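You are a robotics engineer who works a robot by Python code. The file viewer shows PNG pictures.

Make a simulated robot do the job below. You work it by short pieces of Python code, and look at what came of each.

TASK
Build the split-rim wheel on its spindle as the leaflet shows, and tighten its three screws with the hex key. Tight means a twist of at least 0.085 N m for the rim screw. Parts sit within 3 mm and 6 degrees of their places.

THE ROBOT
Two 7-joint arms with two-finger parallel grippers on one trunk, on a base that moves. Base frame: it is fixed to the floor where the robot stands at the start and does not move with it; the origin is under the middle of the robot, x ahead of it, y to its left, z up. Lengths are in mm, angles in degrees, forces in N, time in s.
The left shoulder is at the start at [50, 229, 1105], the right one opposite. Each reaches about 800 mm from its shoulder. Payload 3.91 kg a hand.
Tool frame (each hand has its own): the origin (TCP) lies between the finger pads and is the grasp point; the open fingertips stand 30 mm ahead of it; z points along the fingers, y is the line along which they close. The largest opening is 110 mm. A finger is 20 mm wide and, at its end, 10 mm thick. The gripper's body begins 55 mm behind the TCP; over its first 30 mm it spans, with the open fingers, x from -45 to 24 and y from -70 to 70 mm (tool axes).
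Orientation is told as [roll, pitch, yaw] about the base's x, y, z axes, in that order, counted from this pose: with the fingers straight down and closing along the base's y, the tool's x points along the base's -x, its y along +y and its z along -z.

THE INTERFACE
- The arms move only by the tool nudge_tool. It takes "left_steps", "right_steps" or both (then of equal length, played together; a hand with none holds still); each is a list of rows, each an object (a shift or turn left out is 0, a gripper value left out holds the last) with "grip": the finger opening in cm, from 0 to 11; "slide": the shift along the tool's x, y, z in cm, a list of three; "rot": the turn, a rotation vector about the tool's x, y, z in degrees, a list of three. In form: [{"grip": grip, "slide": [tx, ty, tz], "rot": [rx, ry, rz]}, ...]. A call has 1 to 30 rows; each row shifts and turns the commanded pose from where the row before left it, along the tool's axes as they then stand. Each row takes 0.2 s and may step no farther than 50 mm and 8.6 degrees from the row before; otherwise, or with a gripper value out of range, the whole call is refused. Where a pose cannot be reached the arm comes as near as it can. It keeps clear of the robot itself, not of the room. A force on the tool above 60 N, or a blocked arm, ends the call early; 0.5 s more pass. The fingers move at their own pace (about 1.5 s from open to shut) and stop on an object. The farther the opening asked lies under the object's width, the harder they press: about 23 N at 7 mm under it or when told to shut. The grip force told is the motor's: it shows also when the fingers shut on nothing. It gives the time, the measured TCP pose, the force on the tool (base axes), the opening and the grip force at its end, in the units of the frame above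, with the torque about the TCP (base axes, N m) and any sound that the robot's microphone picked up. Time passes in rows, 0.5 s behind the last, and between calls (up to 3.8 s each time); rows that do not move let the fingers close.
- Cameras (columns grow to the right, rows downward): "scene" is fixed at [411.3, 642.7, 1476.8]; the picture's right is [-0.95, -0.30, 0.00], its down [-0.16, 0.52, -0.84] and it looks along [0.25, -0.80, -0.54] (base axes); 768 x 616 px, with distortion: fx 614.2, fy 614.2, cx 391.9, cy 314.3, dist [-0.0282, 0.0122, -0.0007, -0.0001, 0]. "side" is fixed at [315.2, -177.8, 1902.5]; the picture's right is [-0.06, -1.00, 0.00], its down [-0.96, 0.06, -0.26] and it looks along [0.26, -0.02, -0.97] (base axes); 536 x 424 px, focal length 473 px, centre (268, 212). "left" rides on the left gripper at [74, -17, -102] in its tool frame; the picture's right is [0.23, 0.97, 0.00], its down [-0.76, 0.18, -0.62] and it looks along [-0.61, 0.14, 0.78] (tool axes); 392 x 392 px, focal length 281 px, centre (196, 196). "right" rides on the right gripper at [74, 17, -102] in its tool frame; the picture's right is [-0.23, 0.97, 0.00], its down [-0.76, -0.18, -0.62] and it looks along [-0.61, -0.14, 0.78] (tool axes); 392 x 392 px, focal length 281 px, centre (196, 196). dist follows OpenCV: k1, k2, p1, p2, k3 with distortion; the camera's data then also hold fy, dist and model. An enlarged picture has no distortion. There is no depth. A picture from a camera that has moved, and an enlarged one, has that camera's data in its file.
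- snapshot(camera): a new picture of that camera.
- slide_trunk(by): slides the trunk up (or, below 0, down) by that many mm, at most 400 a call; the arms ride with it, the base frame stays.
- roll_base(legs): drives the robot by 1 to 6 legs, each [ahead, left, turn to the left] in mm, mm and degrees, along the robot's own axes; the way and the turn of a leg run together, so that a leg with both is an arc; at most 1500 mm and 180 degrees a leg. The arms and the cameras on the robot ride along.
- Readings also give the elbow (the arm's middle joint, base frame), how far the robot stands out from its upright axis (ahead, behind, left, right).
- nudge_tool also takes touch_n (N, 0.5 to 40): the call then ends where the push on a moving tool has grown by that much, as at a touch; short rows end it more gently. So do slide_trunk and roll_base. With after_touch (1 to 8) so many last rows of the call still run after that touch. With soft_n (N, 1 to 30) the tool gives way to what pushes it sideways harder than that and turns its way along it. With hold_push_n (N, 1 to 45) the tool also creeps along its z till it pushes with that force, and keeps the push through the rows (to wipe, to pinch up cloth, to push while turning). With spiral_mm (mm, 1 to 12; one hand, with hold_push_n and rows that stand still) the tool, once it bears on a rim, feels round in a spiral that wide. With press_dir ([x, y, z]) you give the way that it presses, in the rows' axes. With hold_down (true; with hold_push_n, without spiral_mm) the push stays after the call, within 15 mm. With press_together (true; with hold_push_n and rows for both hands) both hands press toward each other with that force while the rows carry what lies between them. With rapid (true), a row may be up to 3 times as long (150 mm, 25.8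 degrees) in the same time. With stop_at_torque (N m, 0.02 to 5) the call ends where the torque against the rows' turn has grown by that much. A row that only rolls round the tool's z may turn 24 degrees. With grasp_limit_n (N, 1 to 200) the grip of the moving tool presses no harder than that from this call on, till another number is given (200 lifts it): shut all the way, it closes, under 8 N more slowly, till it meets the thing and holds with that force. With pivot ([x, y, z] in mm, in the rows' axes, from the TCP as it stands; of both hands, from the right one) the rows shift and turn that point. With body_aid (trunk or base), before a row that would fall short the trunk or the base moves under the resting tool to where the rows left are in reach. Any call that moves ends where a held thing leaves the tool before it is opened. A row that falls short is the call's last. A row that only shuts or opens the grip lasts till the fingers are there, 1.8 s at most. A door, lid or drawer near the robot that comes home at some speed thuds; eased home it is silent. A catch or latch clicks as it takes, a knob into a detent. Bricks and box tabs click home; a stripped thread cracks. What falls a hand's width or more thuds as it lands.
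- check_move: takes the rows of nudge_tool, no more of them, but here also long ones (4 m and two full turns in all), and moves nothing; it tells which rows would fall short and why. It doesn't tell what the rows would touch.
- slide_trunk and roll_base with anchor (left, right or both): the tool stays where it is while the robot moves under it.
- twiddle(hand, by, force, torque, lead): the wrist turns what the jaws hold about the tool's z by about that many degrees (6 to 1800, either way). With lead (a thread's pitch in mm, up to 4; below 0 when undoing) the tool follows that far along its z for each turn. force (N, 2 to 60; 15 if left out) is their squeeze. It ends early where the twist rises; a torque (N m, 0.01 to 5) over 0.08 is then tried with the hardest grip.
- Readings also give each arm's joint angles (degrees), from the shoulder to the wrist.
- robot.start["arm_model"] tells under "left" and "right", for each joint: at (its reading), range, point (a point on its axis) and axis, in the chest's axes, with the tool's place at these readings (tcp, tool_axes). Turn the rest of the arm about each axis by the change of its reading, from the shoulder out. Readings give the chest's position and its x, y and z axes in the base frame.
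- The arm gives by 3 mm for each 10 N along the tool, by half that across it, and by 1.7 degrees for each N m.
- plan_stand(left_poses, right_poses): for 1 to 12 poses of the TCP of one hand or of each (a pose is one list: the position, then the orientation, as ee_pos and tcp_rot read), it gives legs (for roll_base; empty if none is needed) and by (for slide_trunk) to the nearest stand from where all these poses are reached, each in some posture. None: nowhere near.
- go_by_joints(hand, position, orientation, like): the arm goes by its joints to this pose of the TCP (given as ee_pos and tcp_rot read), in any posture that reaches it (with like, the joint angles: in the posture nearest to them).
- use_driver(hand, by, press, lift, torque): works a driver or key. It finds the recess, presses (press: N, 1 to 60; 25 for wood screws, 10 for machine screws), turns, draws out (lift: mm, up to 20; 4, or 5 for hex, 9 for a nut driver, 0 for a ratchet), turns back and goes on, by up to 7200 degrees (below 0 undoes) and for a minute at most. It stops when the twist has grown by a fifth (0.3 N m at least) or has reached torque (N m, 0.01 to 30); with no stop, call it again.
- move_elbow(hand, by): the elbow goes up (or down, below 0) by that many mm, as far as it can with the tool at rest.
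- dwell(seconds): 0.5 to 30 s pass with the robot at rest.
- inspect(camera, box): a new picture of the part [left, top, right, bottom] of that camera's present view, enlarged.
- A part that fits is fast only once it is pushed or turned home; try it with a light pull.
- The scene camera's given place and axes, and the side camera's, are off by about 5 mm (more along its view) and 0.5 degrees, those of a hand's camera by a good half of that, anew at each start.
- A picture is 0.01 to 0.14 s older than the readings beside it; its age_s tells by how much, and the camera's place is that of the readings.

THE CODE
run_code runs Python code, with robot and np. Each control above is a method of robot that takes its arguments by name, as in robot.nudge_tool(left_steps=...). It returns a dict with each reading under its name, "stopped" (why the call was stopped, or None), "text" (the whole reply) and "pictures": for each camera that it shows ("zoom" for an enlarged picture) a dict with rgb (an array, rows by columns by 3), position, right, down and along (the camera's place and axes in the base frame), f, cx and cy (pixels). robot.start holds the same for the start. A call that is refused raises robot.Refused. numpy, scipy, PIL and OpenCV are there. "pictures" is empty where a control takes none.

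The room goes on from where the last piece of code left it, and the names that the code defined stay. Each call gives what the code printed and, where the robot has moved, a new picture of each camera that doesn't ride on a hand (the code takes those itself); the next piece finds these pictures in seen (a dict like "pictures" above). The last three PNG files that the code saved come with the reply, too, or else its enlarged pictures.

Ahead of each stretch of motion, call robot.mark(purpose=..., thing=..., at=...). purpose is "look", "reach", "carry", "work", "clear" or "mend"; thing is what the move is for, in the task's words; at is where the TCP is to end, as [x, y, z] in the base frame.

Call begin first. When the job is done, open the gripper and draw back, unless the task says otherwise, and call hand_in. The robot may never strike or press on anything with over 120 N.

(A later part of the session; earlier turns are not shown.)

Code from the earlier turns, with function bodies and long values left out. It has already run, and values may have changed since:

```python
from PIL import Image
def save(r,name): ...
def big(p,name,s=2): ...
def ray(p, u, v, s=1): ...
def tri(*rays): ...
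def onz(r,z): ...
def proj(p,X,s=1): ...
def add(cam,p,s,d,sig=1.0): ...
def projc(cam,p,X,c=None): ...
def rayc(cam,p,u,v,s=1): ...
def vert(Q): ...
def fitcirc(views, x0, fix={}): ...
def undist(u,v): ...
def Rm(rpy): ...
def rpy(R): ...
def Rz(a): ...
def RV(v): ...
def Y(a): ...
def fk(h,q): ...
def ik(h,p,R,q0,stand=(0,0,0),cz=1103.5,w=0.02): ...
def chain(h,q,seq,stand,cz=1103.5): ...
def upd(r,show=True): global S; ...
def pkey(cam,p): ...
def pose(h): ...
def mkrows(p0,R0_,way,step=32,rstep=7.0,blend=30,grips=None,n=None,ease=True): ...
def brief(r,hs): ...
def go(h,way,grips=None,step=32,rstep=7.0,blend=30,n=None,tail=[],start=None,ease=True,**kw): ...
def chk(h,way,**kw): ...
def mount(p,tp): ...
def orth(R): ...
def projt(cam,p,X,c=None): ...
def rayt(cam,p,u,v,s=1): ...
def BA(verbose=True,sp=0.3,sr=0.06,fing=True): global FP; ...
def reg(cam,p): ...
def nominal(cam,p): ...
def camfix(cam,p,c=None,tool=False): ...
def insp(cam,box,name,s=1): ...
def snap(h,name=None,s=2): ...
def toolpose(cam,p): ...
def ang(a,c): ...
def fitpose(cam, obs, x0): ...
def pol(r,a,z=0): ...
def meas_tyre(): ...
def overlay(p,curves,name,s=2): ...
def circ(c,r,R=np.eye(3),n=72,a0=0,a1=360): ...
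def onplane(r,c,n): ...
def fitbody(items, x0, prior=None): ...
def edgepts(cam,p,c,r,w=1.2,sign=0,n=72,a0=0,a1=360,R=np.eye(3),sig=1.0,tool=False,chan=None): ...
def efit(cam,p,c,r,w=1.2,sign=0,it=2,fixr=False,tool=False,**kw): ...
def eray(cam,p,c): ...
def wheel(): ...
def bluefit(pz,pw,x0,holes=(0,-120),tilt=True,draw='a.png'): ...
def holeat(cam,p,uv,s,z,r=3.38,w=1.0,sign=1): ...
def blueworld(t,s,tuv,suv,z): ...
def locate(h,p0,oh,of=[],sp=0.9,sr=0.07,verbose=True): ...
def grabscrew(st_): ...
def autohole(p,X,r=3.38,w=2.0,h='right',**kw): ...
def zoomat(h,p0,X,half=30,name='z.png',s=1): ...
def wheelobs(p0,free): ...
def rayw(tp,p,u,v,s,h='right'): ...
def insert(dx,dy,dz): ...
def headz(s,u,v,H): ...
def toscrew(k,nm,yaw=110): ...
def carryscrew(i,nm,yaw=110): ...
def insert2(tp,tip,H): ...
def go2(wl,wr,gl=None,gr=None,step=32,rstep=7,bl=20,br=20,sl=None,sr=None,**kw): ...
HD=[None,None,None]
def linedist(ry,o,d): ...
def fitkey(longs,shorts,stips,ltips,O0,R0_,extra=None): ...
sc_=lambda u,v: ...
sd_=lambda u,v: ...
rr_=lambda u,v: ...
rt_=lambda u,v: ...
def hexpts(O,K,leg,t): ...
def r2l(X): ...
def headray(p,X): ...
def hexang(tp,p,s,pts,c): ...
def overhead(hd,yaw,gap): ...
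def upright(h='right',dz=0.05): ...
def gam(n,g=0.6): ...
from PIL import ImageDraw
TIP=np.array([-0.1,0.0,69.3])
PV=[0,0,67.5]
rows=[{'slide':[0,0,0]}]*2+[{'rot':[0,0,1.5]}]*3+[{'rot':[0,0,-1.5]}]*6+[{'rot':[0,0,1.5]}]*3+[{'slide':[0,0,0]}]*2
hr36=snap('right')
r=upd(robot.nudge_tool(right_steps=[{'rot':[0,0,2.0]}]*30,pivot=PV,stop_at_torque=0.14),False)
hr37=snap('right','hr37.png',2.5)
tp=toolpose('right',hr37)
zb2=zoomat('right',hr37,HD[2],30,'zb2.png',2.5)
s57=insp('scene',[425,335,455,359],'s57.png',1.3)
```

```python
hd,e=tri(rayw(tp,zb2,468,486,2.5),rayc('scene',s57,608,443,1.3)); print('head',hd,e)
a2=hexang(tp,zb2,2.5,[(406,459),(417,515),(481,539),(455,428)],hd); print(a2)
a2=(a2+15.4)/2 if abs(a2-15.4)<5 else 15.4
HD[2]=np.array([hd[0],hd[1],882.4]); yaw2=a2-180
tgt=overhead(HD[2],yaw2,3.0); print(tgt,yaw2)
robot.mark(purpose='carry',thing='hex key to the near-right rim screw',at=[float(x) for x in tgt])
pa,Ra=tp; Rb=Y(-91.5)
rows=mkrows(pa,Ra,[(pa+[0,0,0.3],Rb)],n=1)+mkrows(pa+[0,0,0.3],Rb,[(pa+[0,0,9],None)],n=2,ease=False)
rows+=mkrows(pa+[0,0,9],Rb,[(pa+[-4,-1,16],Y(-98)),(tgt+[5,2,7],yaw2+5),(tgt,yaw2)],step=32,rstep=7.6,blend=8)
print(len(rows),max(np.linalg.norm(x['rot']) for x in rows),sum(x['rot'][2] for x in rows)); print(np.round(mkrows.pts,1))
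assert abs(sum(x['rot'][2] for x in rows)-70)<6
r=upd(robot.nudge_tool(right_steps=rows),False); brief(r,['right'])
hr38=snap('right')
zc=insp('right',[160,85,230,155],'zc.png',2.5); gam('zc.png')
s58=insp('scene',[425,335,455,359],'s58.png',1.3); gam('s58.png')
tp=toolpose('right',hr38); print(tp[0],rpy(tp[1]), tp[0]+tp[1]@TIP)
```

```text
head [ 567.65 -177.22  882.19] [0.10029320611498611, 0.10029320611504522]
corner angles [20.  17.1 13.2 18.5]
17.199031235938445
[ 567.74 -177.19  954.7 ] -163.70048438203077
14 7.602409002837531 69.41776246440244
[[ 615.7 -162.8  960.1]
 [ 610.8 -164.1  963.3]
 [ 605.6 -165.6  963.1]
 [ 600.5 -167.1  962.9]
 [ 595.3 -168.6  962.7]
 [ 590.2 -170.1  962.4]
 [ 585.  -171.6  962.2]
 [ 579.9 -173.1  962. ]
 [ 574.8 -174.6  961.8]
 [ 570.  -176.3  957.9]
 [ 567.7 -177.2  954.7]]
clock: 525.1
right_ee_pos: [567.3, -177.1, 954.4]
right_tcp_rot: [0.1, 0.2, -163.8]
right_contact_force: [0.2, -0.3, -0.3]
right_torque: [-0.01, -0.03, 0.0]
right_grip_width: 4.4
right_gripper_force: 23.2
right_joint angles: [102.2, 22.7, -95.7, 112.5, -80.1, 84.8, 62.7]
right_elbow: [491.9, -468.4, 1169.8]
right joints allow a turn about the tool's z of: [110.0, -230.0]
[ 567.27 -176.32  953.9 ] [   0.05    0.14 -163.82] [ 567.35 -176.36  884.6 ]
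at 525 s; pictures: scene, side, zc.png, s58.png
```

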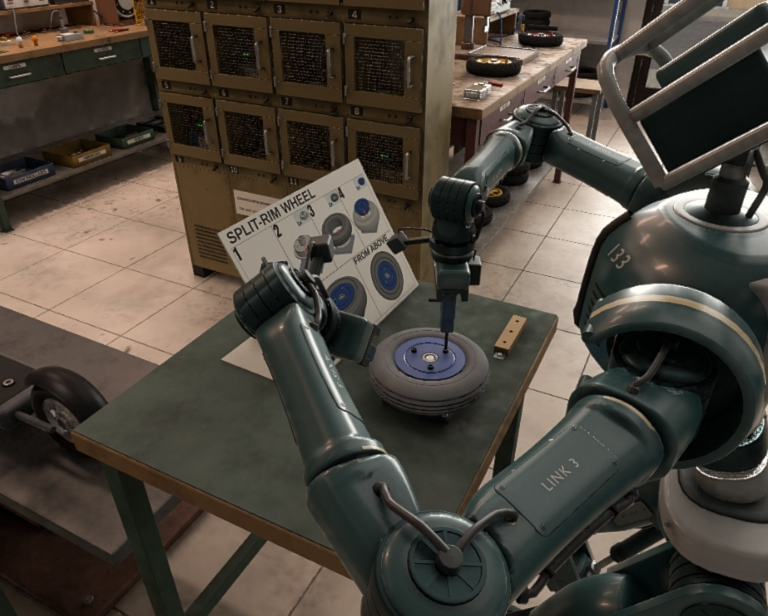

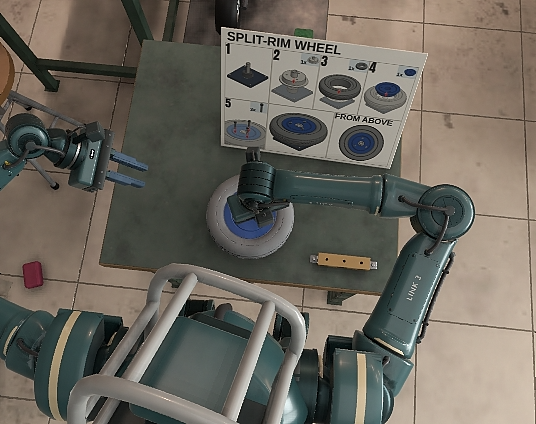

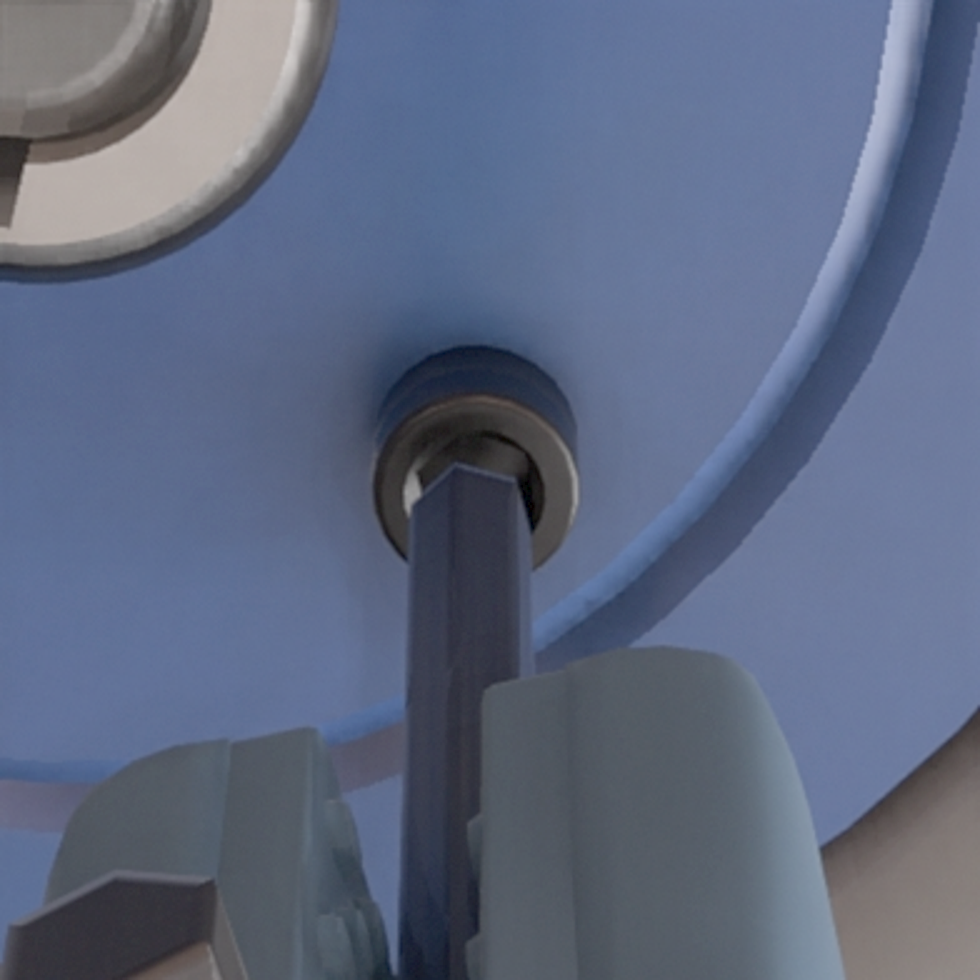

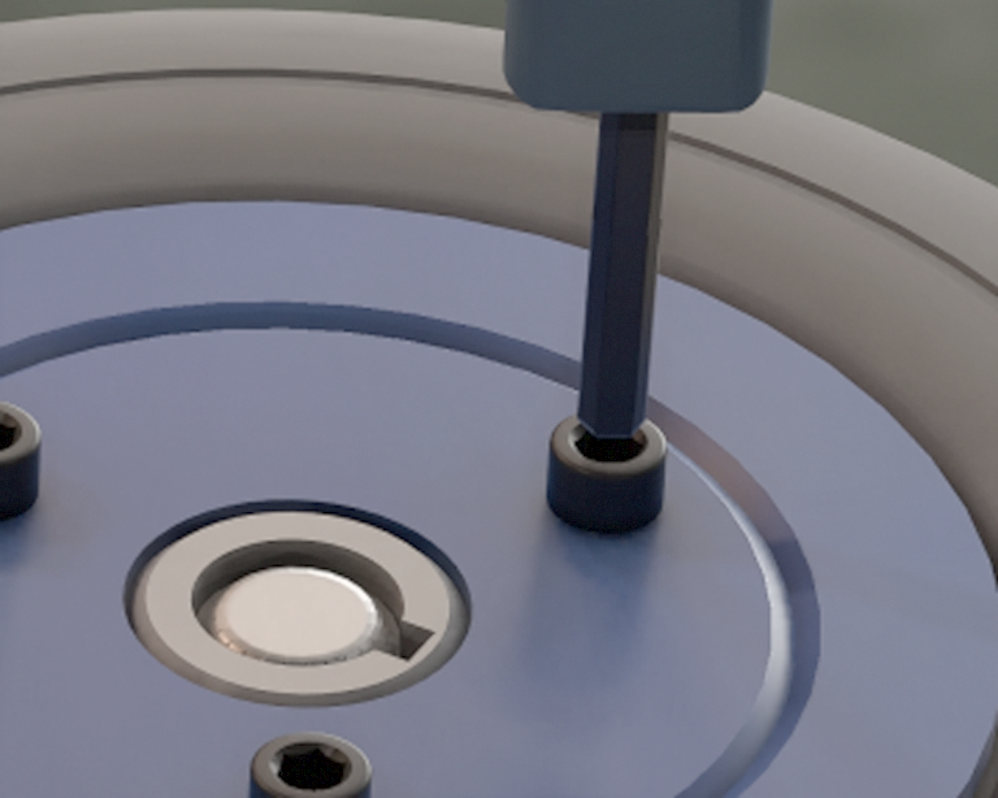

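```python
hd,e=tri(rayw(tp,zc,476,488,2.5),rayc('scene',s58,608,443,1.3)); print('head',hd,e)
tipw,e=tri(rayw(tp,zc,471,521,2.5),rayc('scene',s58,611.5,419,1.3)); print('tip',tipw,e,'rel',tipw-hd,'tool',tp[1].T@(tipw-tp[0]))
C=[onz(rayw(tp,zc,u,v,2.5),tipw[2]) for u,v in [(412,503),(458,465),(517,479)]]
print('key corners',[ang(c,tipw)%60 for c in C])
```

```text
head [ 567.47 -176.61  882.64] [0.1484269432706277, 0.14842694327059205]
tip [ 567.16 -176.36  885.39] [0.2612548625519029, 0.26125486255205493] rel [-0.31  0.25  2.74] tool [-0.27 -0.05 68.51]
key corners [np.float64(19.669288327347516), np.float64(14.073988747593342), np.float64(11.595094895893638)]
at 525 s; pictures: none, as the robot has not moved
```

```python
TIP=np.array([-0.3,0.0,68.5]); PV=[-0.3,0,66.7]
robot.mark(purpose='work',thing='set the hex key into the near-right rim screw',at=[567.5,-176.6,947.0])
d=tp[1].T@np.array([0.3,-0.25,-1.2])/10
rows=[{'slide':[float(x) for x in d]}]+[{'slide':[0,0,0.13]}]*7
r=upd(robot.nudge_tool(right_steps=rows,touch_n=5),False); print(r['stopped']); brief(r,['right'])
hr39=snap('right'); tq=toolpose('right',hr39); print('sank',tp[0][2]-tq[0][2])
if tp[0][2]-tq[0][2]<5:
    rows=[{'slide':[0,0,0]}]*2+[{'rot':[0,0,1.5]}]*2+[{'rot':[0,0,-1.5]}]*4+[{'rot':[0,0,1.5]}]*2+[{'slide':[0,0,0]}]*2
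    r=upd(robot.nudge_tool(right_steps=rows,hold_push_n=8,pivot=PV),False); print(r['stopped']); brief(r,['right'])
    hr39=snap('right'); tq=toolpose('right',hr39); print('sank',tp[0][2]-tq[0][2])
zc=insp('right',[160,85,230,155],'zc.png',2.5); gam('zc.png')
s59=insp('scene',[425,335,455,359],'s59.png',1.3); gam('s59.png')
```

```text
stopped in row 8 (right hand): the force on the tool changed by as much as was asked; the commanded pose now lies on the row's line, as far along as the tool got
STOPPED stopped in row 8 (right hand): the force on the tool changed by as much as was asked; the commanded pose now lies on the row's line, as far along as the tool got
clock: 527.2
right_ee_pos: [570.0, -177.2, 948.6]
right_tcp_rot: [0.2, 0.2, -163.8]
right_contact_force: [-0.3, 0.0, 0.5]
right_torque: [-0.03, -0.01, 0.0]
right_grip_width: 4.4
right_gripper_force: 22.9
right_joint angles: [101.6, 22.7, -96.2, 112.6, -80.9, 84.4, 62.7]
right_elbow: [492.8, -464.9, 1165.4]
right joints allow a turn about the tool's z of: [110.0, -230.0]
stopped in row 8 (right hand): the force on the tool changed by as much as was asked; the commanded pose now lies on the row's line, as far along as the tool got
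sank 5.6939186036499905
at 527 s; pictures: scene, side, zc.png, s59.png
```

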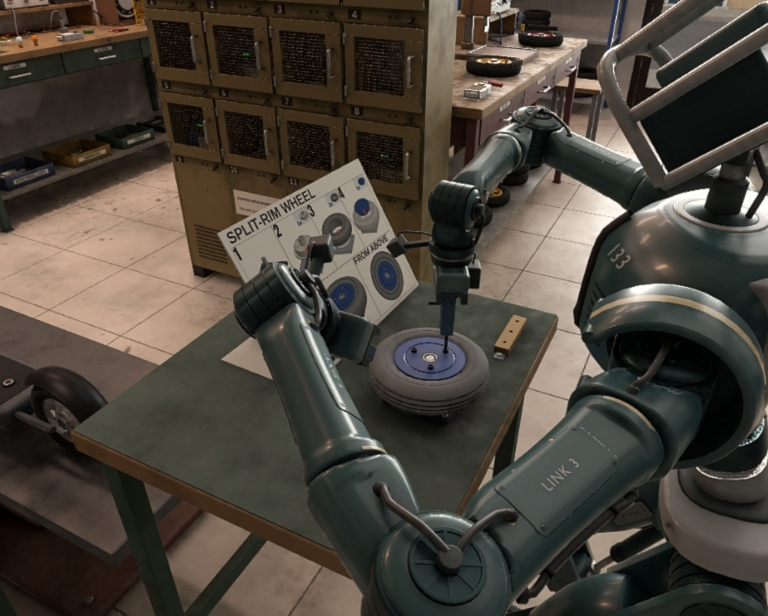

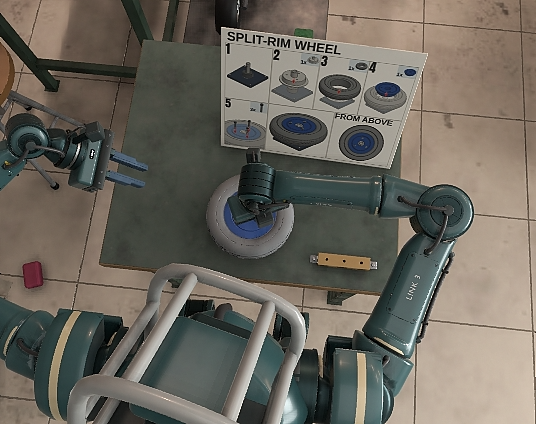

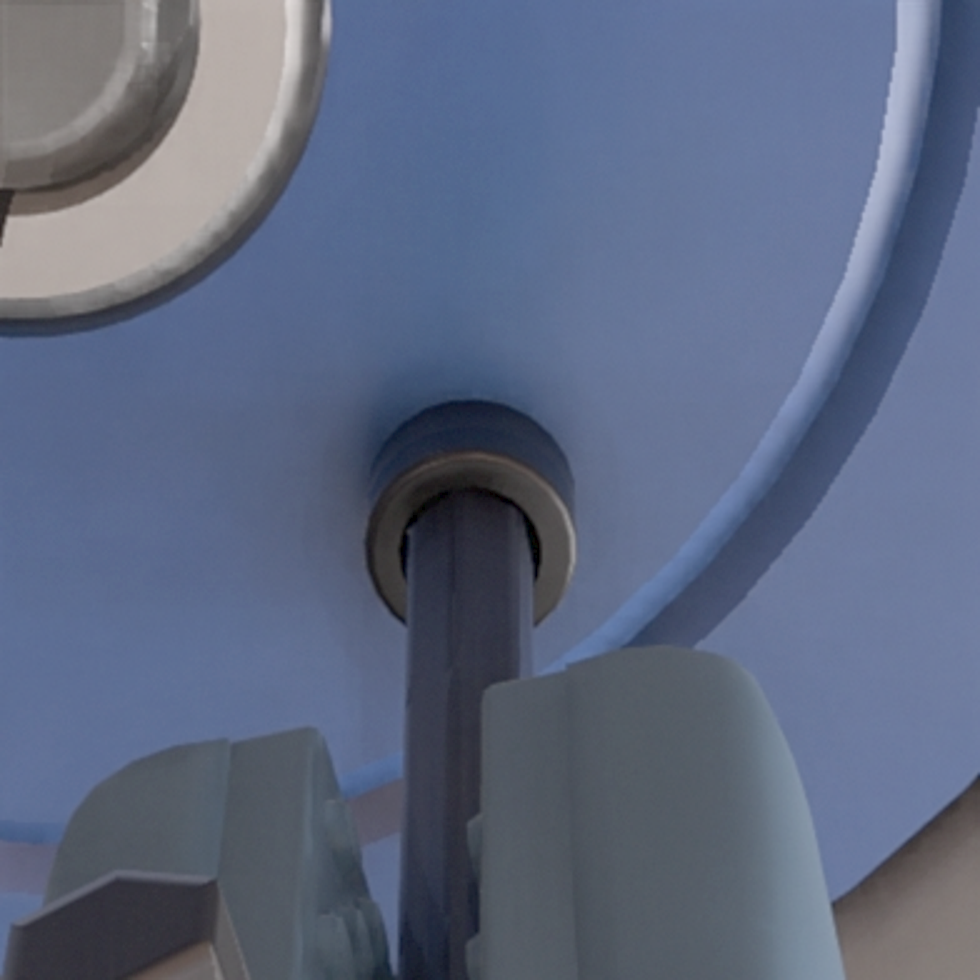

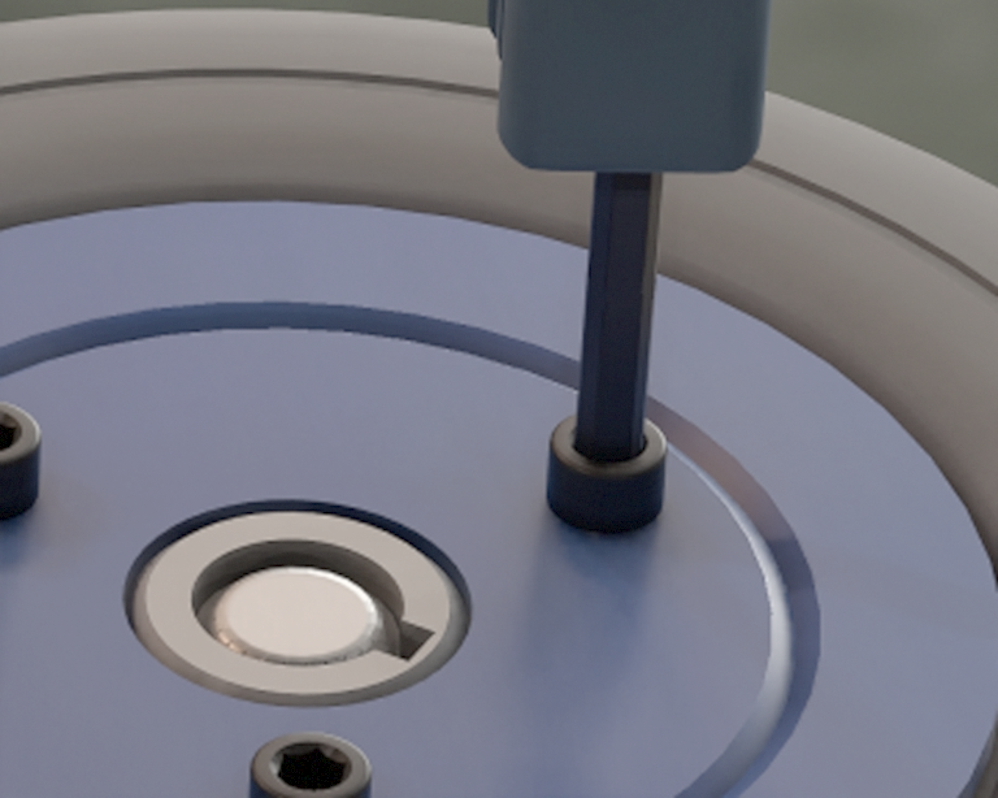

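```python
robot.mark(purpose='work',thing='tighten the near-right rim screw with the hex key',at=[568.0,-176.8,947.5])
r=upd(robot.nudge_tool(right_steps=[{'slide':[0,0,0.15],'rot':[0,0,1.0]}]+[{'rot':[0,0,2.0]}]*29,pivot=PV,stop_at_torque=0.14),False); print(r['stopped']); brief(r,['right'])
hr40=snap('right','hr40.png',2.5); gam('hr40.png',0.7)
zc=insp('right',[160,85,230,155],'zc.png',2.5); gam('zc.png')
s60=insp('scene',[385,310,475,382],'s60.png',1.5); gam('s60.png')
tp=toolpose('right',hr40); print(tp[0],rpy(tp[1]), tp[0]+tp[1]@TIP)
```

```text
None
clock: 533.5
right_ee_pos: [567.9, -177.2, 948.8]
right_tcp_rot: [-0.2, 0.0, 137.2]
right_contact_force: [1.0, -0.7, 3.0]
right_torque: [-0.02, 0.01, 0.02]
right_grip_width: 4.4
right_gripper_force: 23.1
right_joint angles: [103.7, 22.7, -98.4, 112.8, -79.6, 82.2, 121.4]
right_elbow: [489.4, -465.4, 1177.1]
right joints allow a turn about the tool's z of: [50.0, -290.0]
[ 567.43 -176.84  948.35] [ -0.19   0.03 137.15] [ 567.39 -176.49  879.85]
at 534 s; pictures: scene, side, hr40.png, zc.png, s60.png
```

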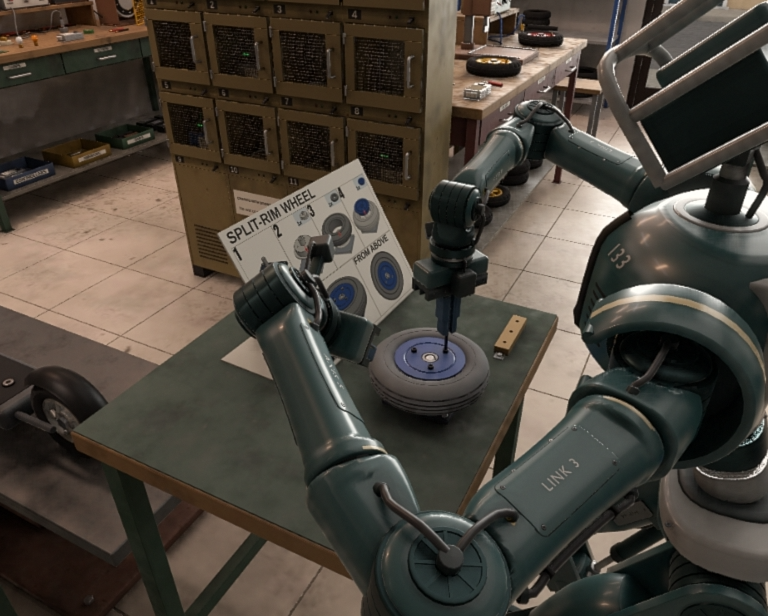

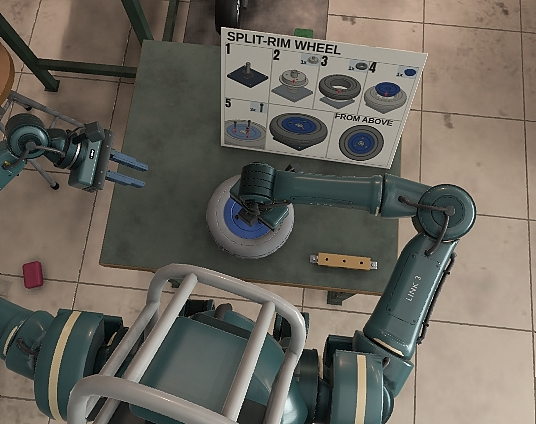

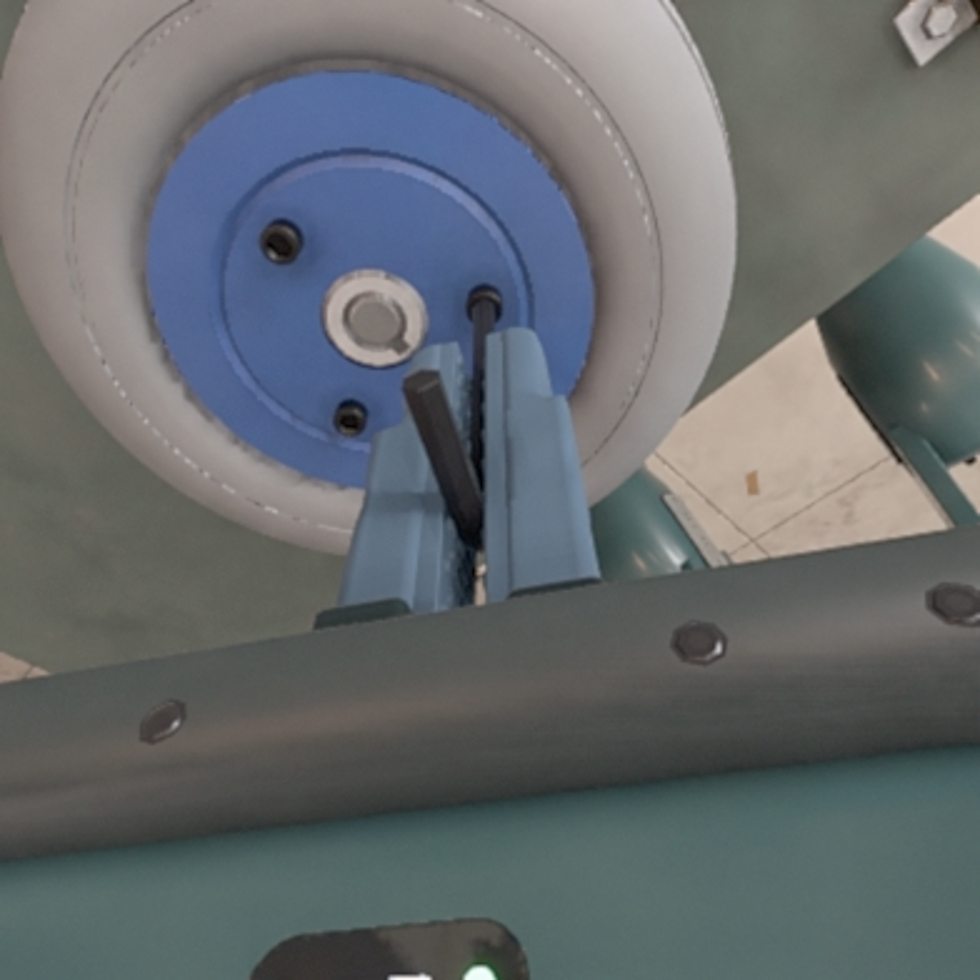

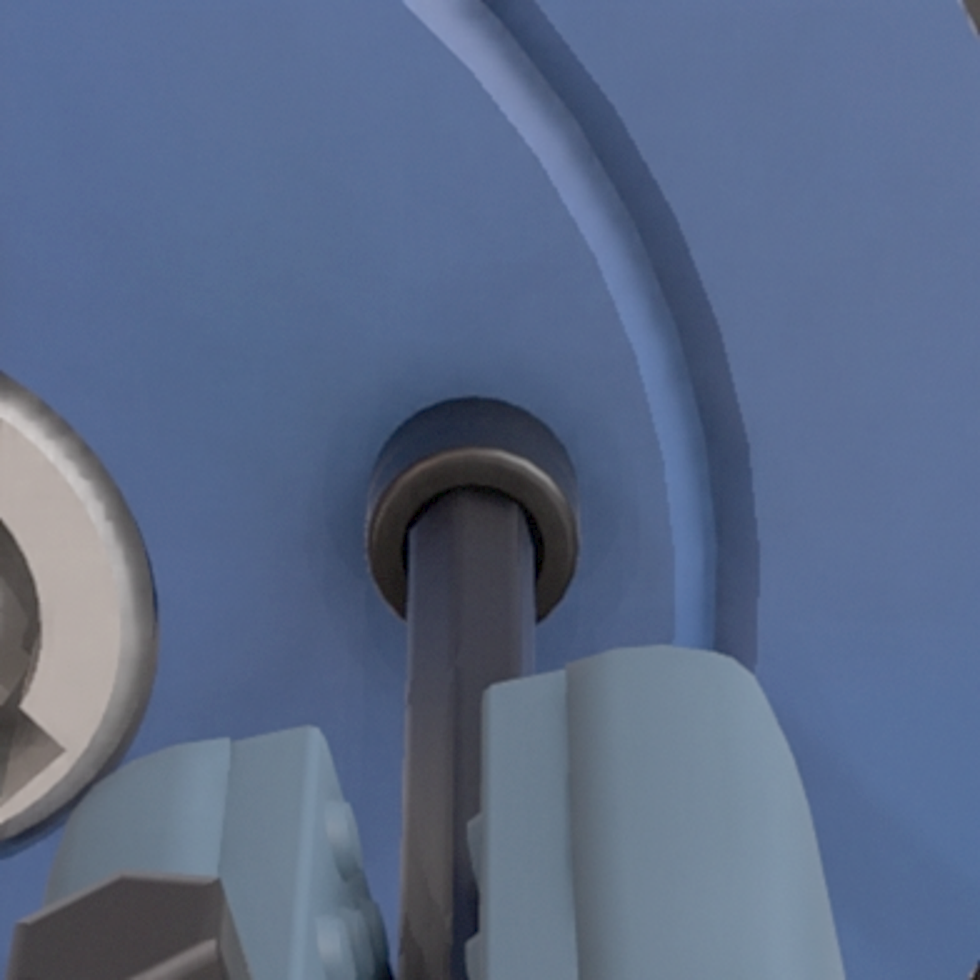

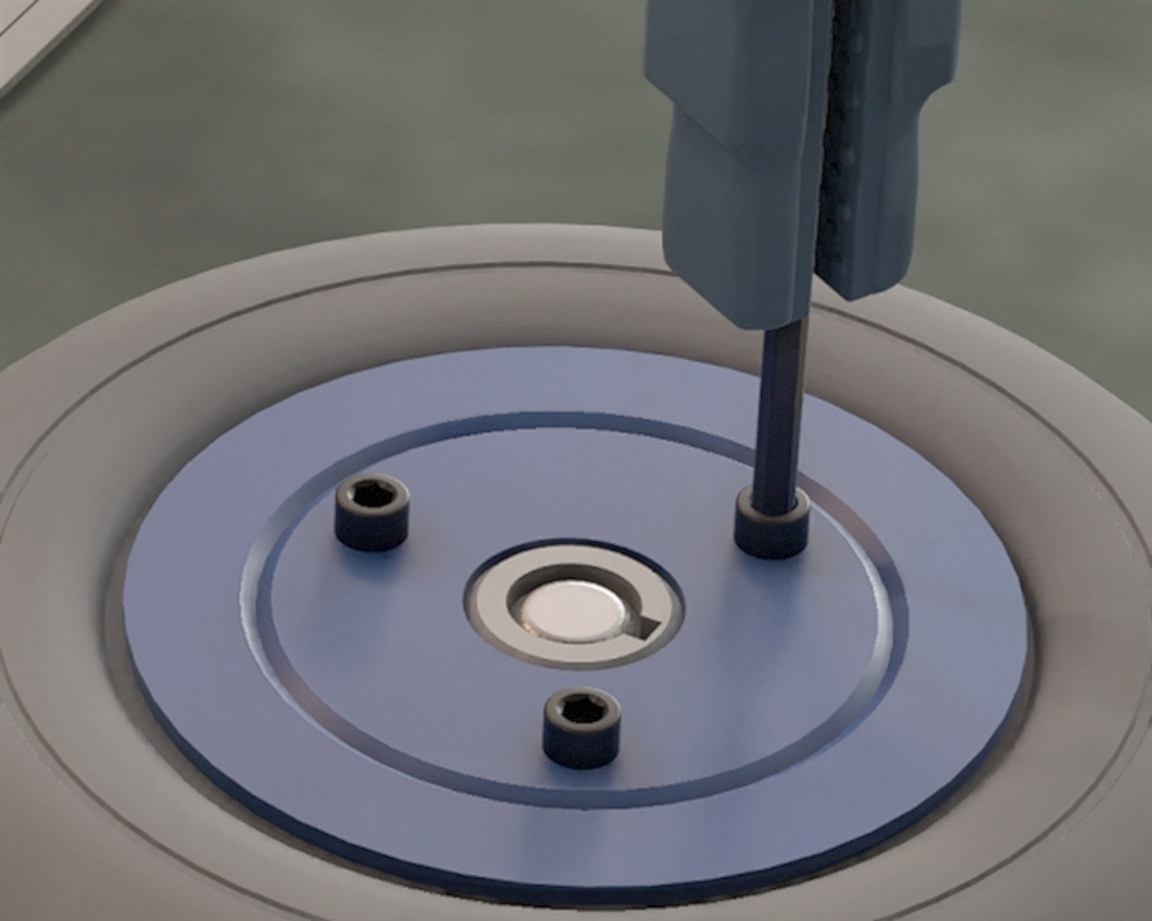

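```python
rows=[{'rot':[0,0,2.0]}]*22
print(robot.check_move(right_steps=rows)['text'])
r=upd(robot.nudge_tool(right_steps=rows,pivot=PV,stop_at_torque=0.14),False); print(r['stopped']); brief(r,['right'])
hr41=snap('right','hr41.png',2.5); gam('hr41.png',0.7)
zc=insp('right',[160,85,230,155],'zc.png',2.5); gam('zc.png')
s61=insp('scene',[425,335,455,359],'s61.png',1.3); gam('s61.png')
tp=toolpose('right',hr41); print(tp[0],rpy(tp[1]), tp[0]+tp[1]@TIP)
```

```text
every row is in reach
None
clock: 538.6
right_ee_pos: [567.8, -177.3, 948.7]
right_tcp_rot: [0.4, 0.0, 93.2]
right_contact_force: [-2.7, -0.6, 0.2]
right_torque: [-0.07, 0.11, 0.1]
right_grip_width: 4.4
right_gripper_force: 23.3
right_joint angles: [106.2, 22.1, -101.3, 112.4, -77.4, 79.8, 164.4]
right_elbow: [487.3, -460.8, 1188.4]
right joints allow a turn about the tool's z of: [10.0, -330.0]
[ 567.02 -176.35  947.99] [ 0.4   0.   93.23] [ 566.53 -176.08  879.49]
at 539 s; pictures: scene, side, hr41.png, zc.png, s61.png
```

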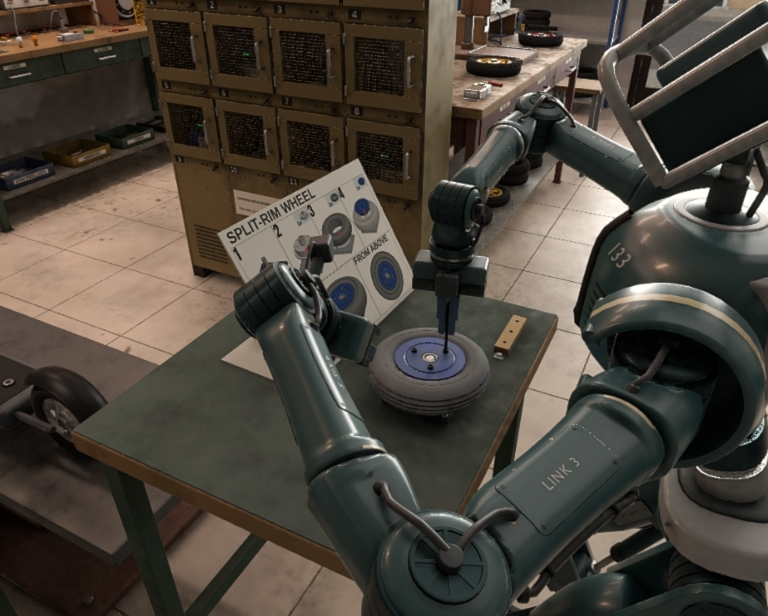

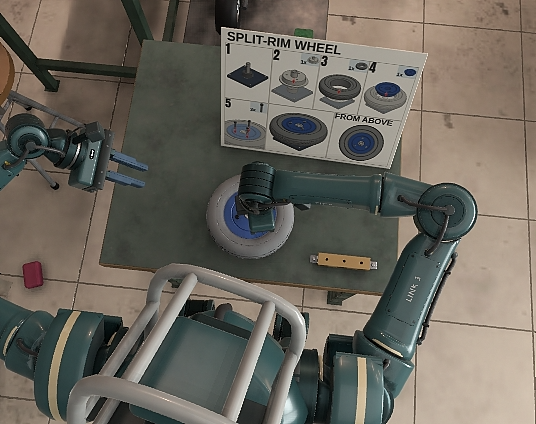

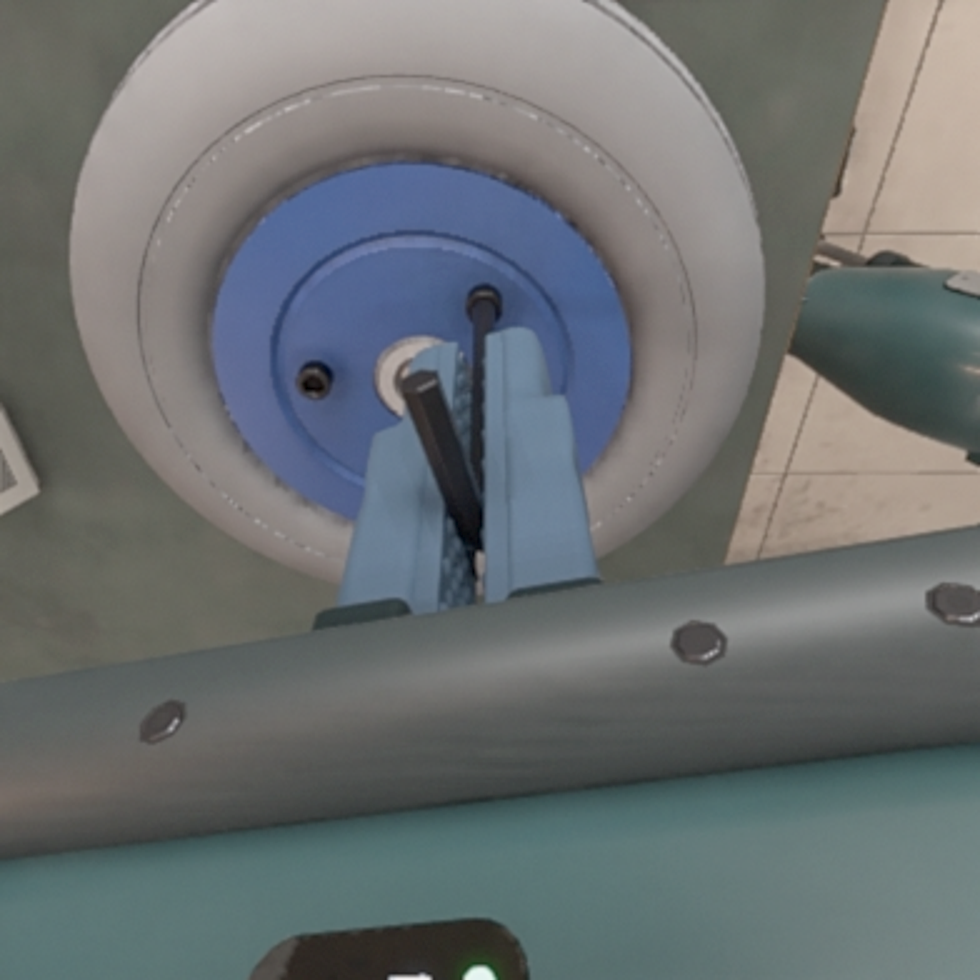

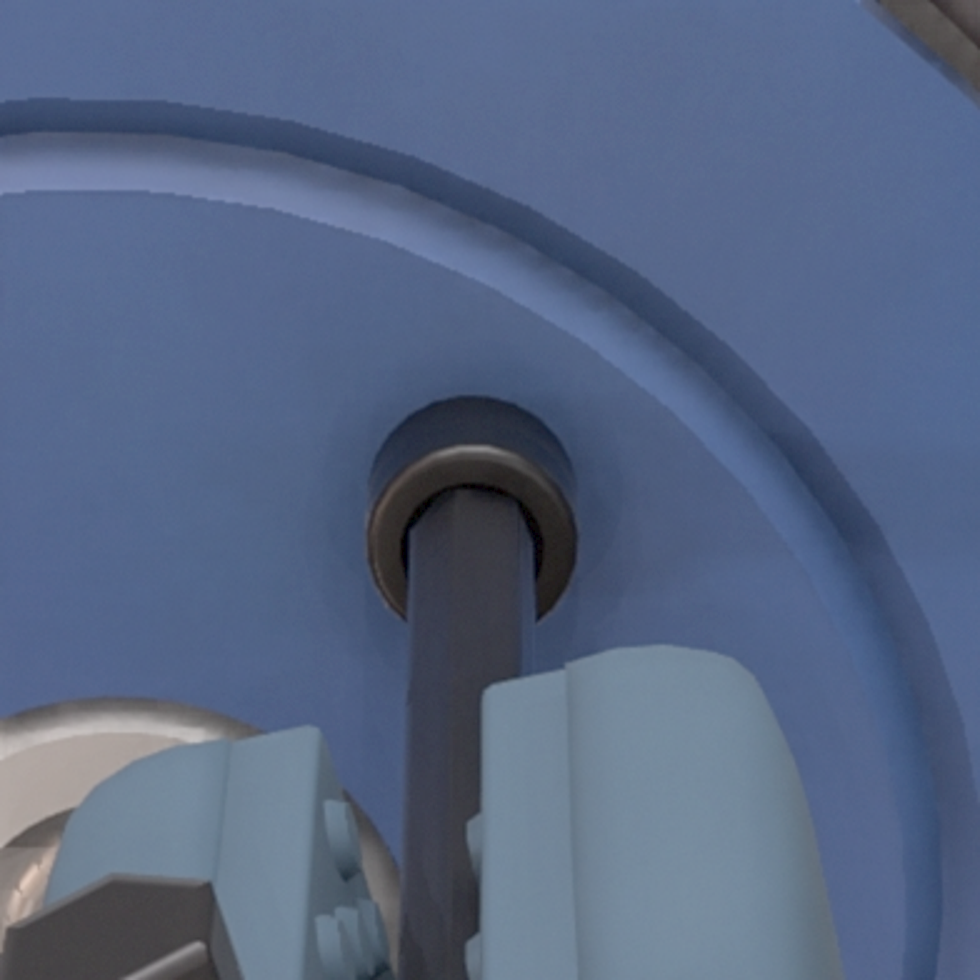

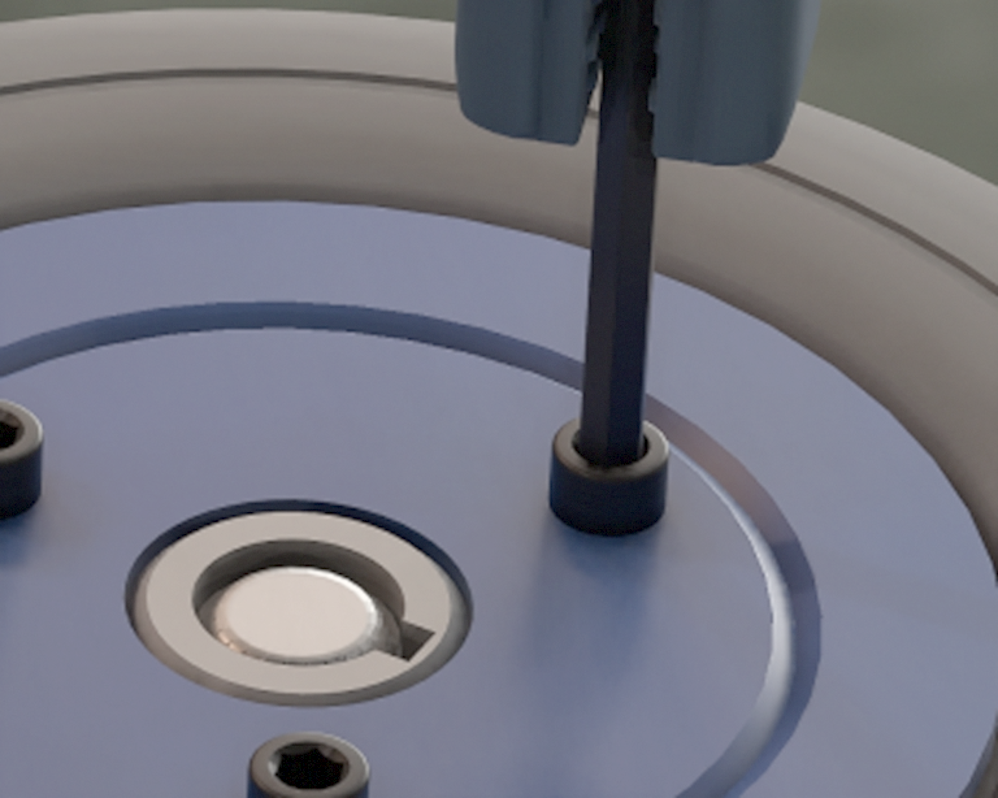

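```python
rows=[{'rot':[0,0,1.0]}]*7
print(robot.check_move(right_steps=rows)['text'])
r=upd(robot.nudge_tool(right_steps=rows,pivot=PV,stop_at_torque=0.055),False); print(r['stopped']); brief(r,['right'])
hr42=snap('right')
zc=insp('right',[160,85,230,155],'zc.png',2.5); gam('zc.png')
tp=toolpose('right',hr42); print(tp[0],rpy(tp[1]), tp[0]+tp[1]@TIP)
```

```text
every row is in reach
None
clock: 540.6
right_ee_pos: [567.5, -177.1, 948.7]
right_tcp_rot: [0.3, 0.1, 86.5]
right_contact_force: [-2.9, 0.1, 2.9]
right_torque: [-0.07, 0.11, 0.17]
right_grip_width: 4.4
right_gripper_force: 23.2
right_joint angles: [106.6, 22.0, -101.7, 112.5, -77.4, 79.5, 171.2]
right_elbow: [486.6, -460.2, 1187.3]
right joints allow a turn about the tool's z of: [0.0, -340.0]
[ 566.82 -176.67  948.52] [ 0.3   0.08 86.49] [ 566.47 -176.44  880.02]
at 541 s; pictures: scene, side, zc.png
```

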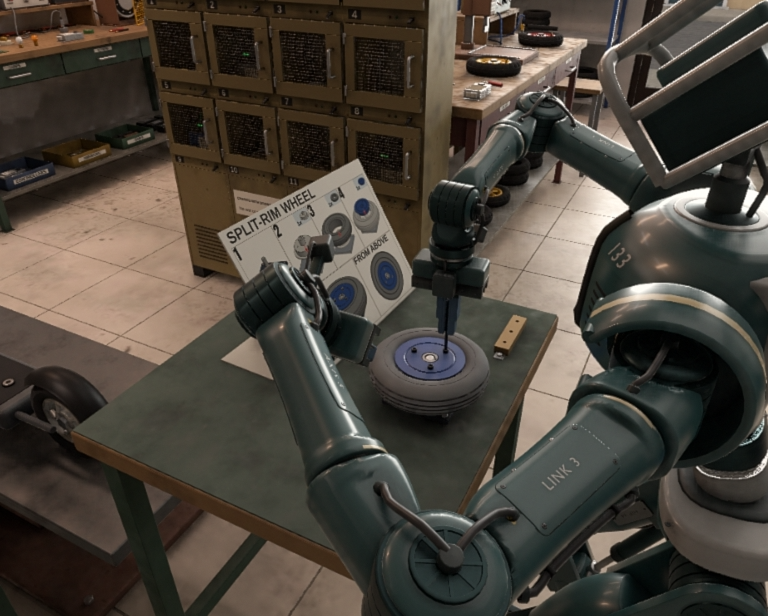

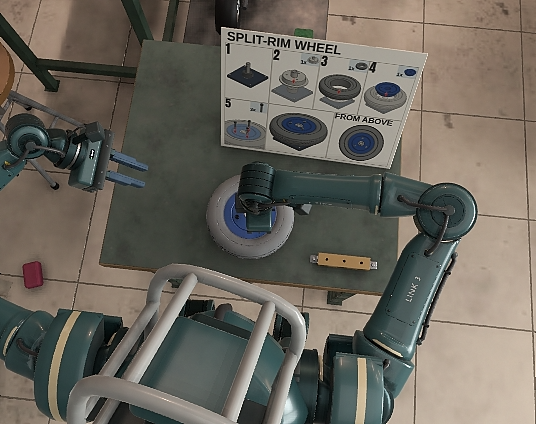

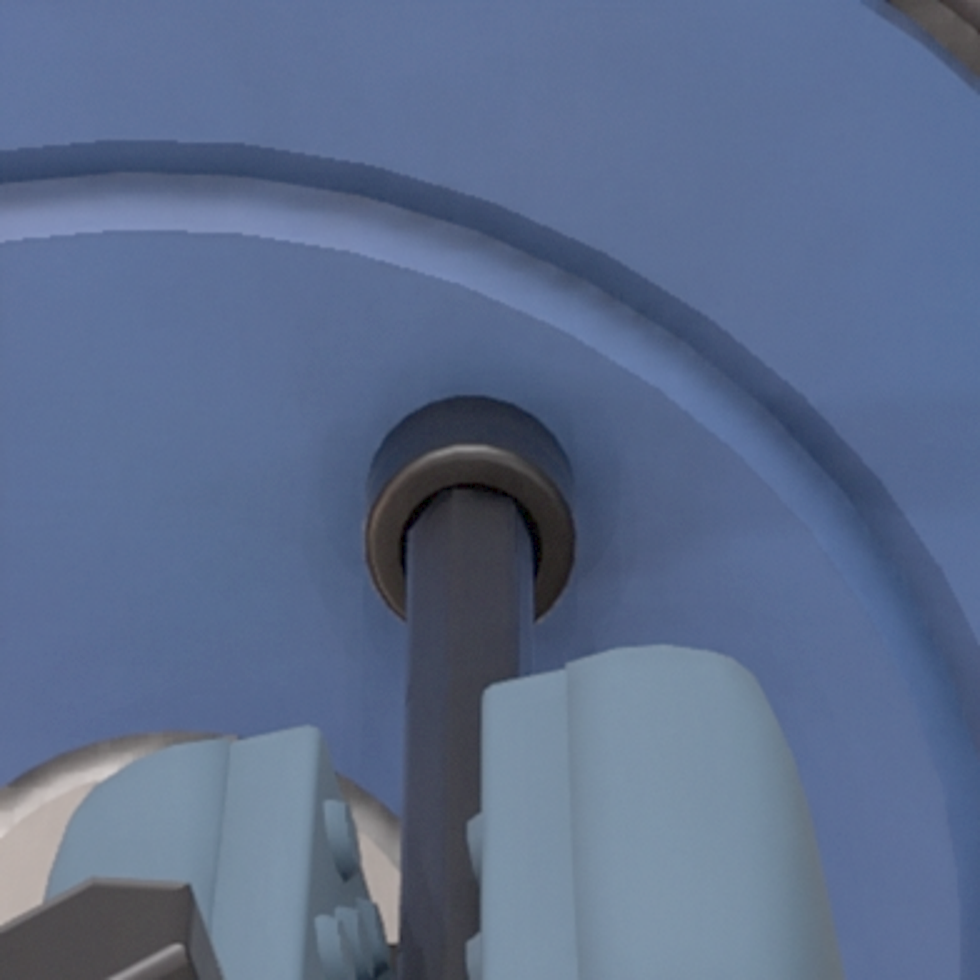

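```python
s62=insp('scene',[385,310,475,382],'s62.png',1.5)
names=[k for k,v in globals().items() if isinstance(v,dict) and 'rgb' in v and k.startswith('s') and k[1:].isdigit() and v['rgb'].shape==s62['rgb'].shape and abs(v['f']-s62['f'])<1 and np.allclose(v['along'],s62['along'],atol=1e-3)]
print(names)
tiles=[]
for k in names:
    a_=globals()[k]['rgb'][290:400,460:570]
    t=Image.fromarray(np.clip(255*(a_/255.)**0.6,0,255).astype('uint8')).resize((330,330),Image.BICUBIC); ImageDraw.Draw(t).text((4,4),k,fill=(255,255,0)); tiles.append(t)
W=4; M=Image.new('RGB',(330*W,330*((len(tiles)+W-1)//W)))
for i,t in enumerate(tiles): M.paste(t,(330*(i%W),330*(i//W)))
M.save('m.png')
lf=insp('side',[215,20,435,175],'lf.png',1.8)
```

```text
['s44', 's45', 's46', 's47', 's49', 's56', 's60', 's62']
at 541 s; pictures: s62.png, m.png, lf.png
```

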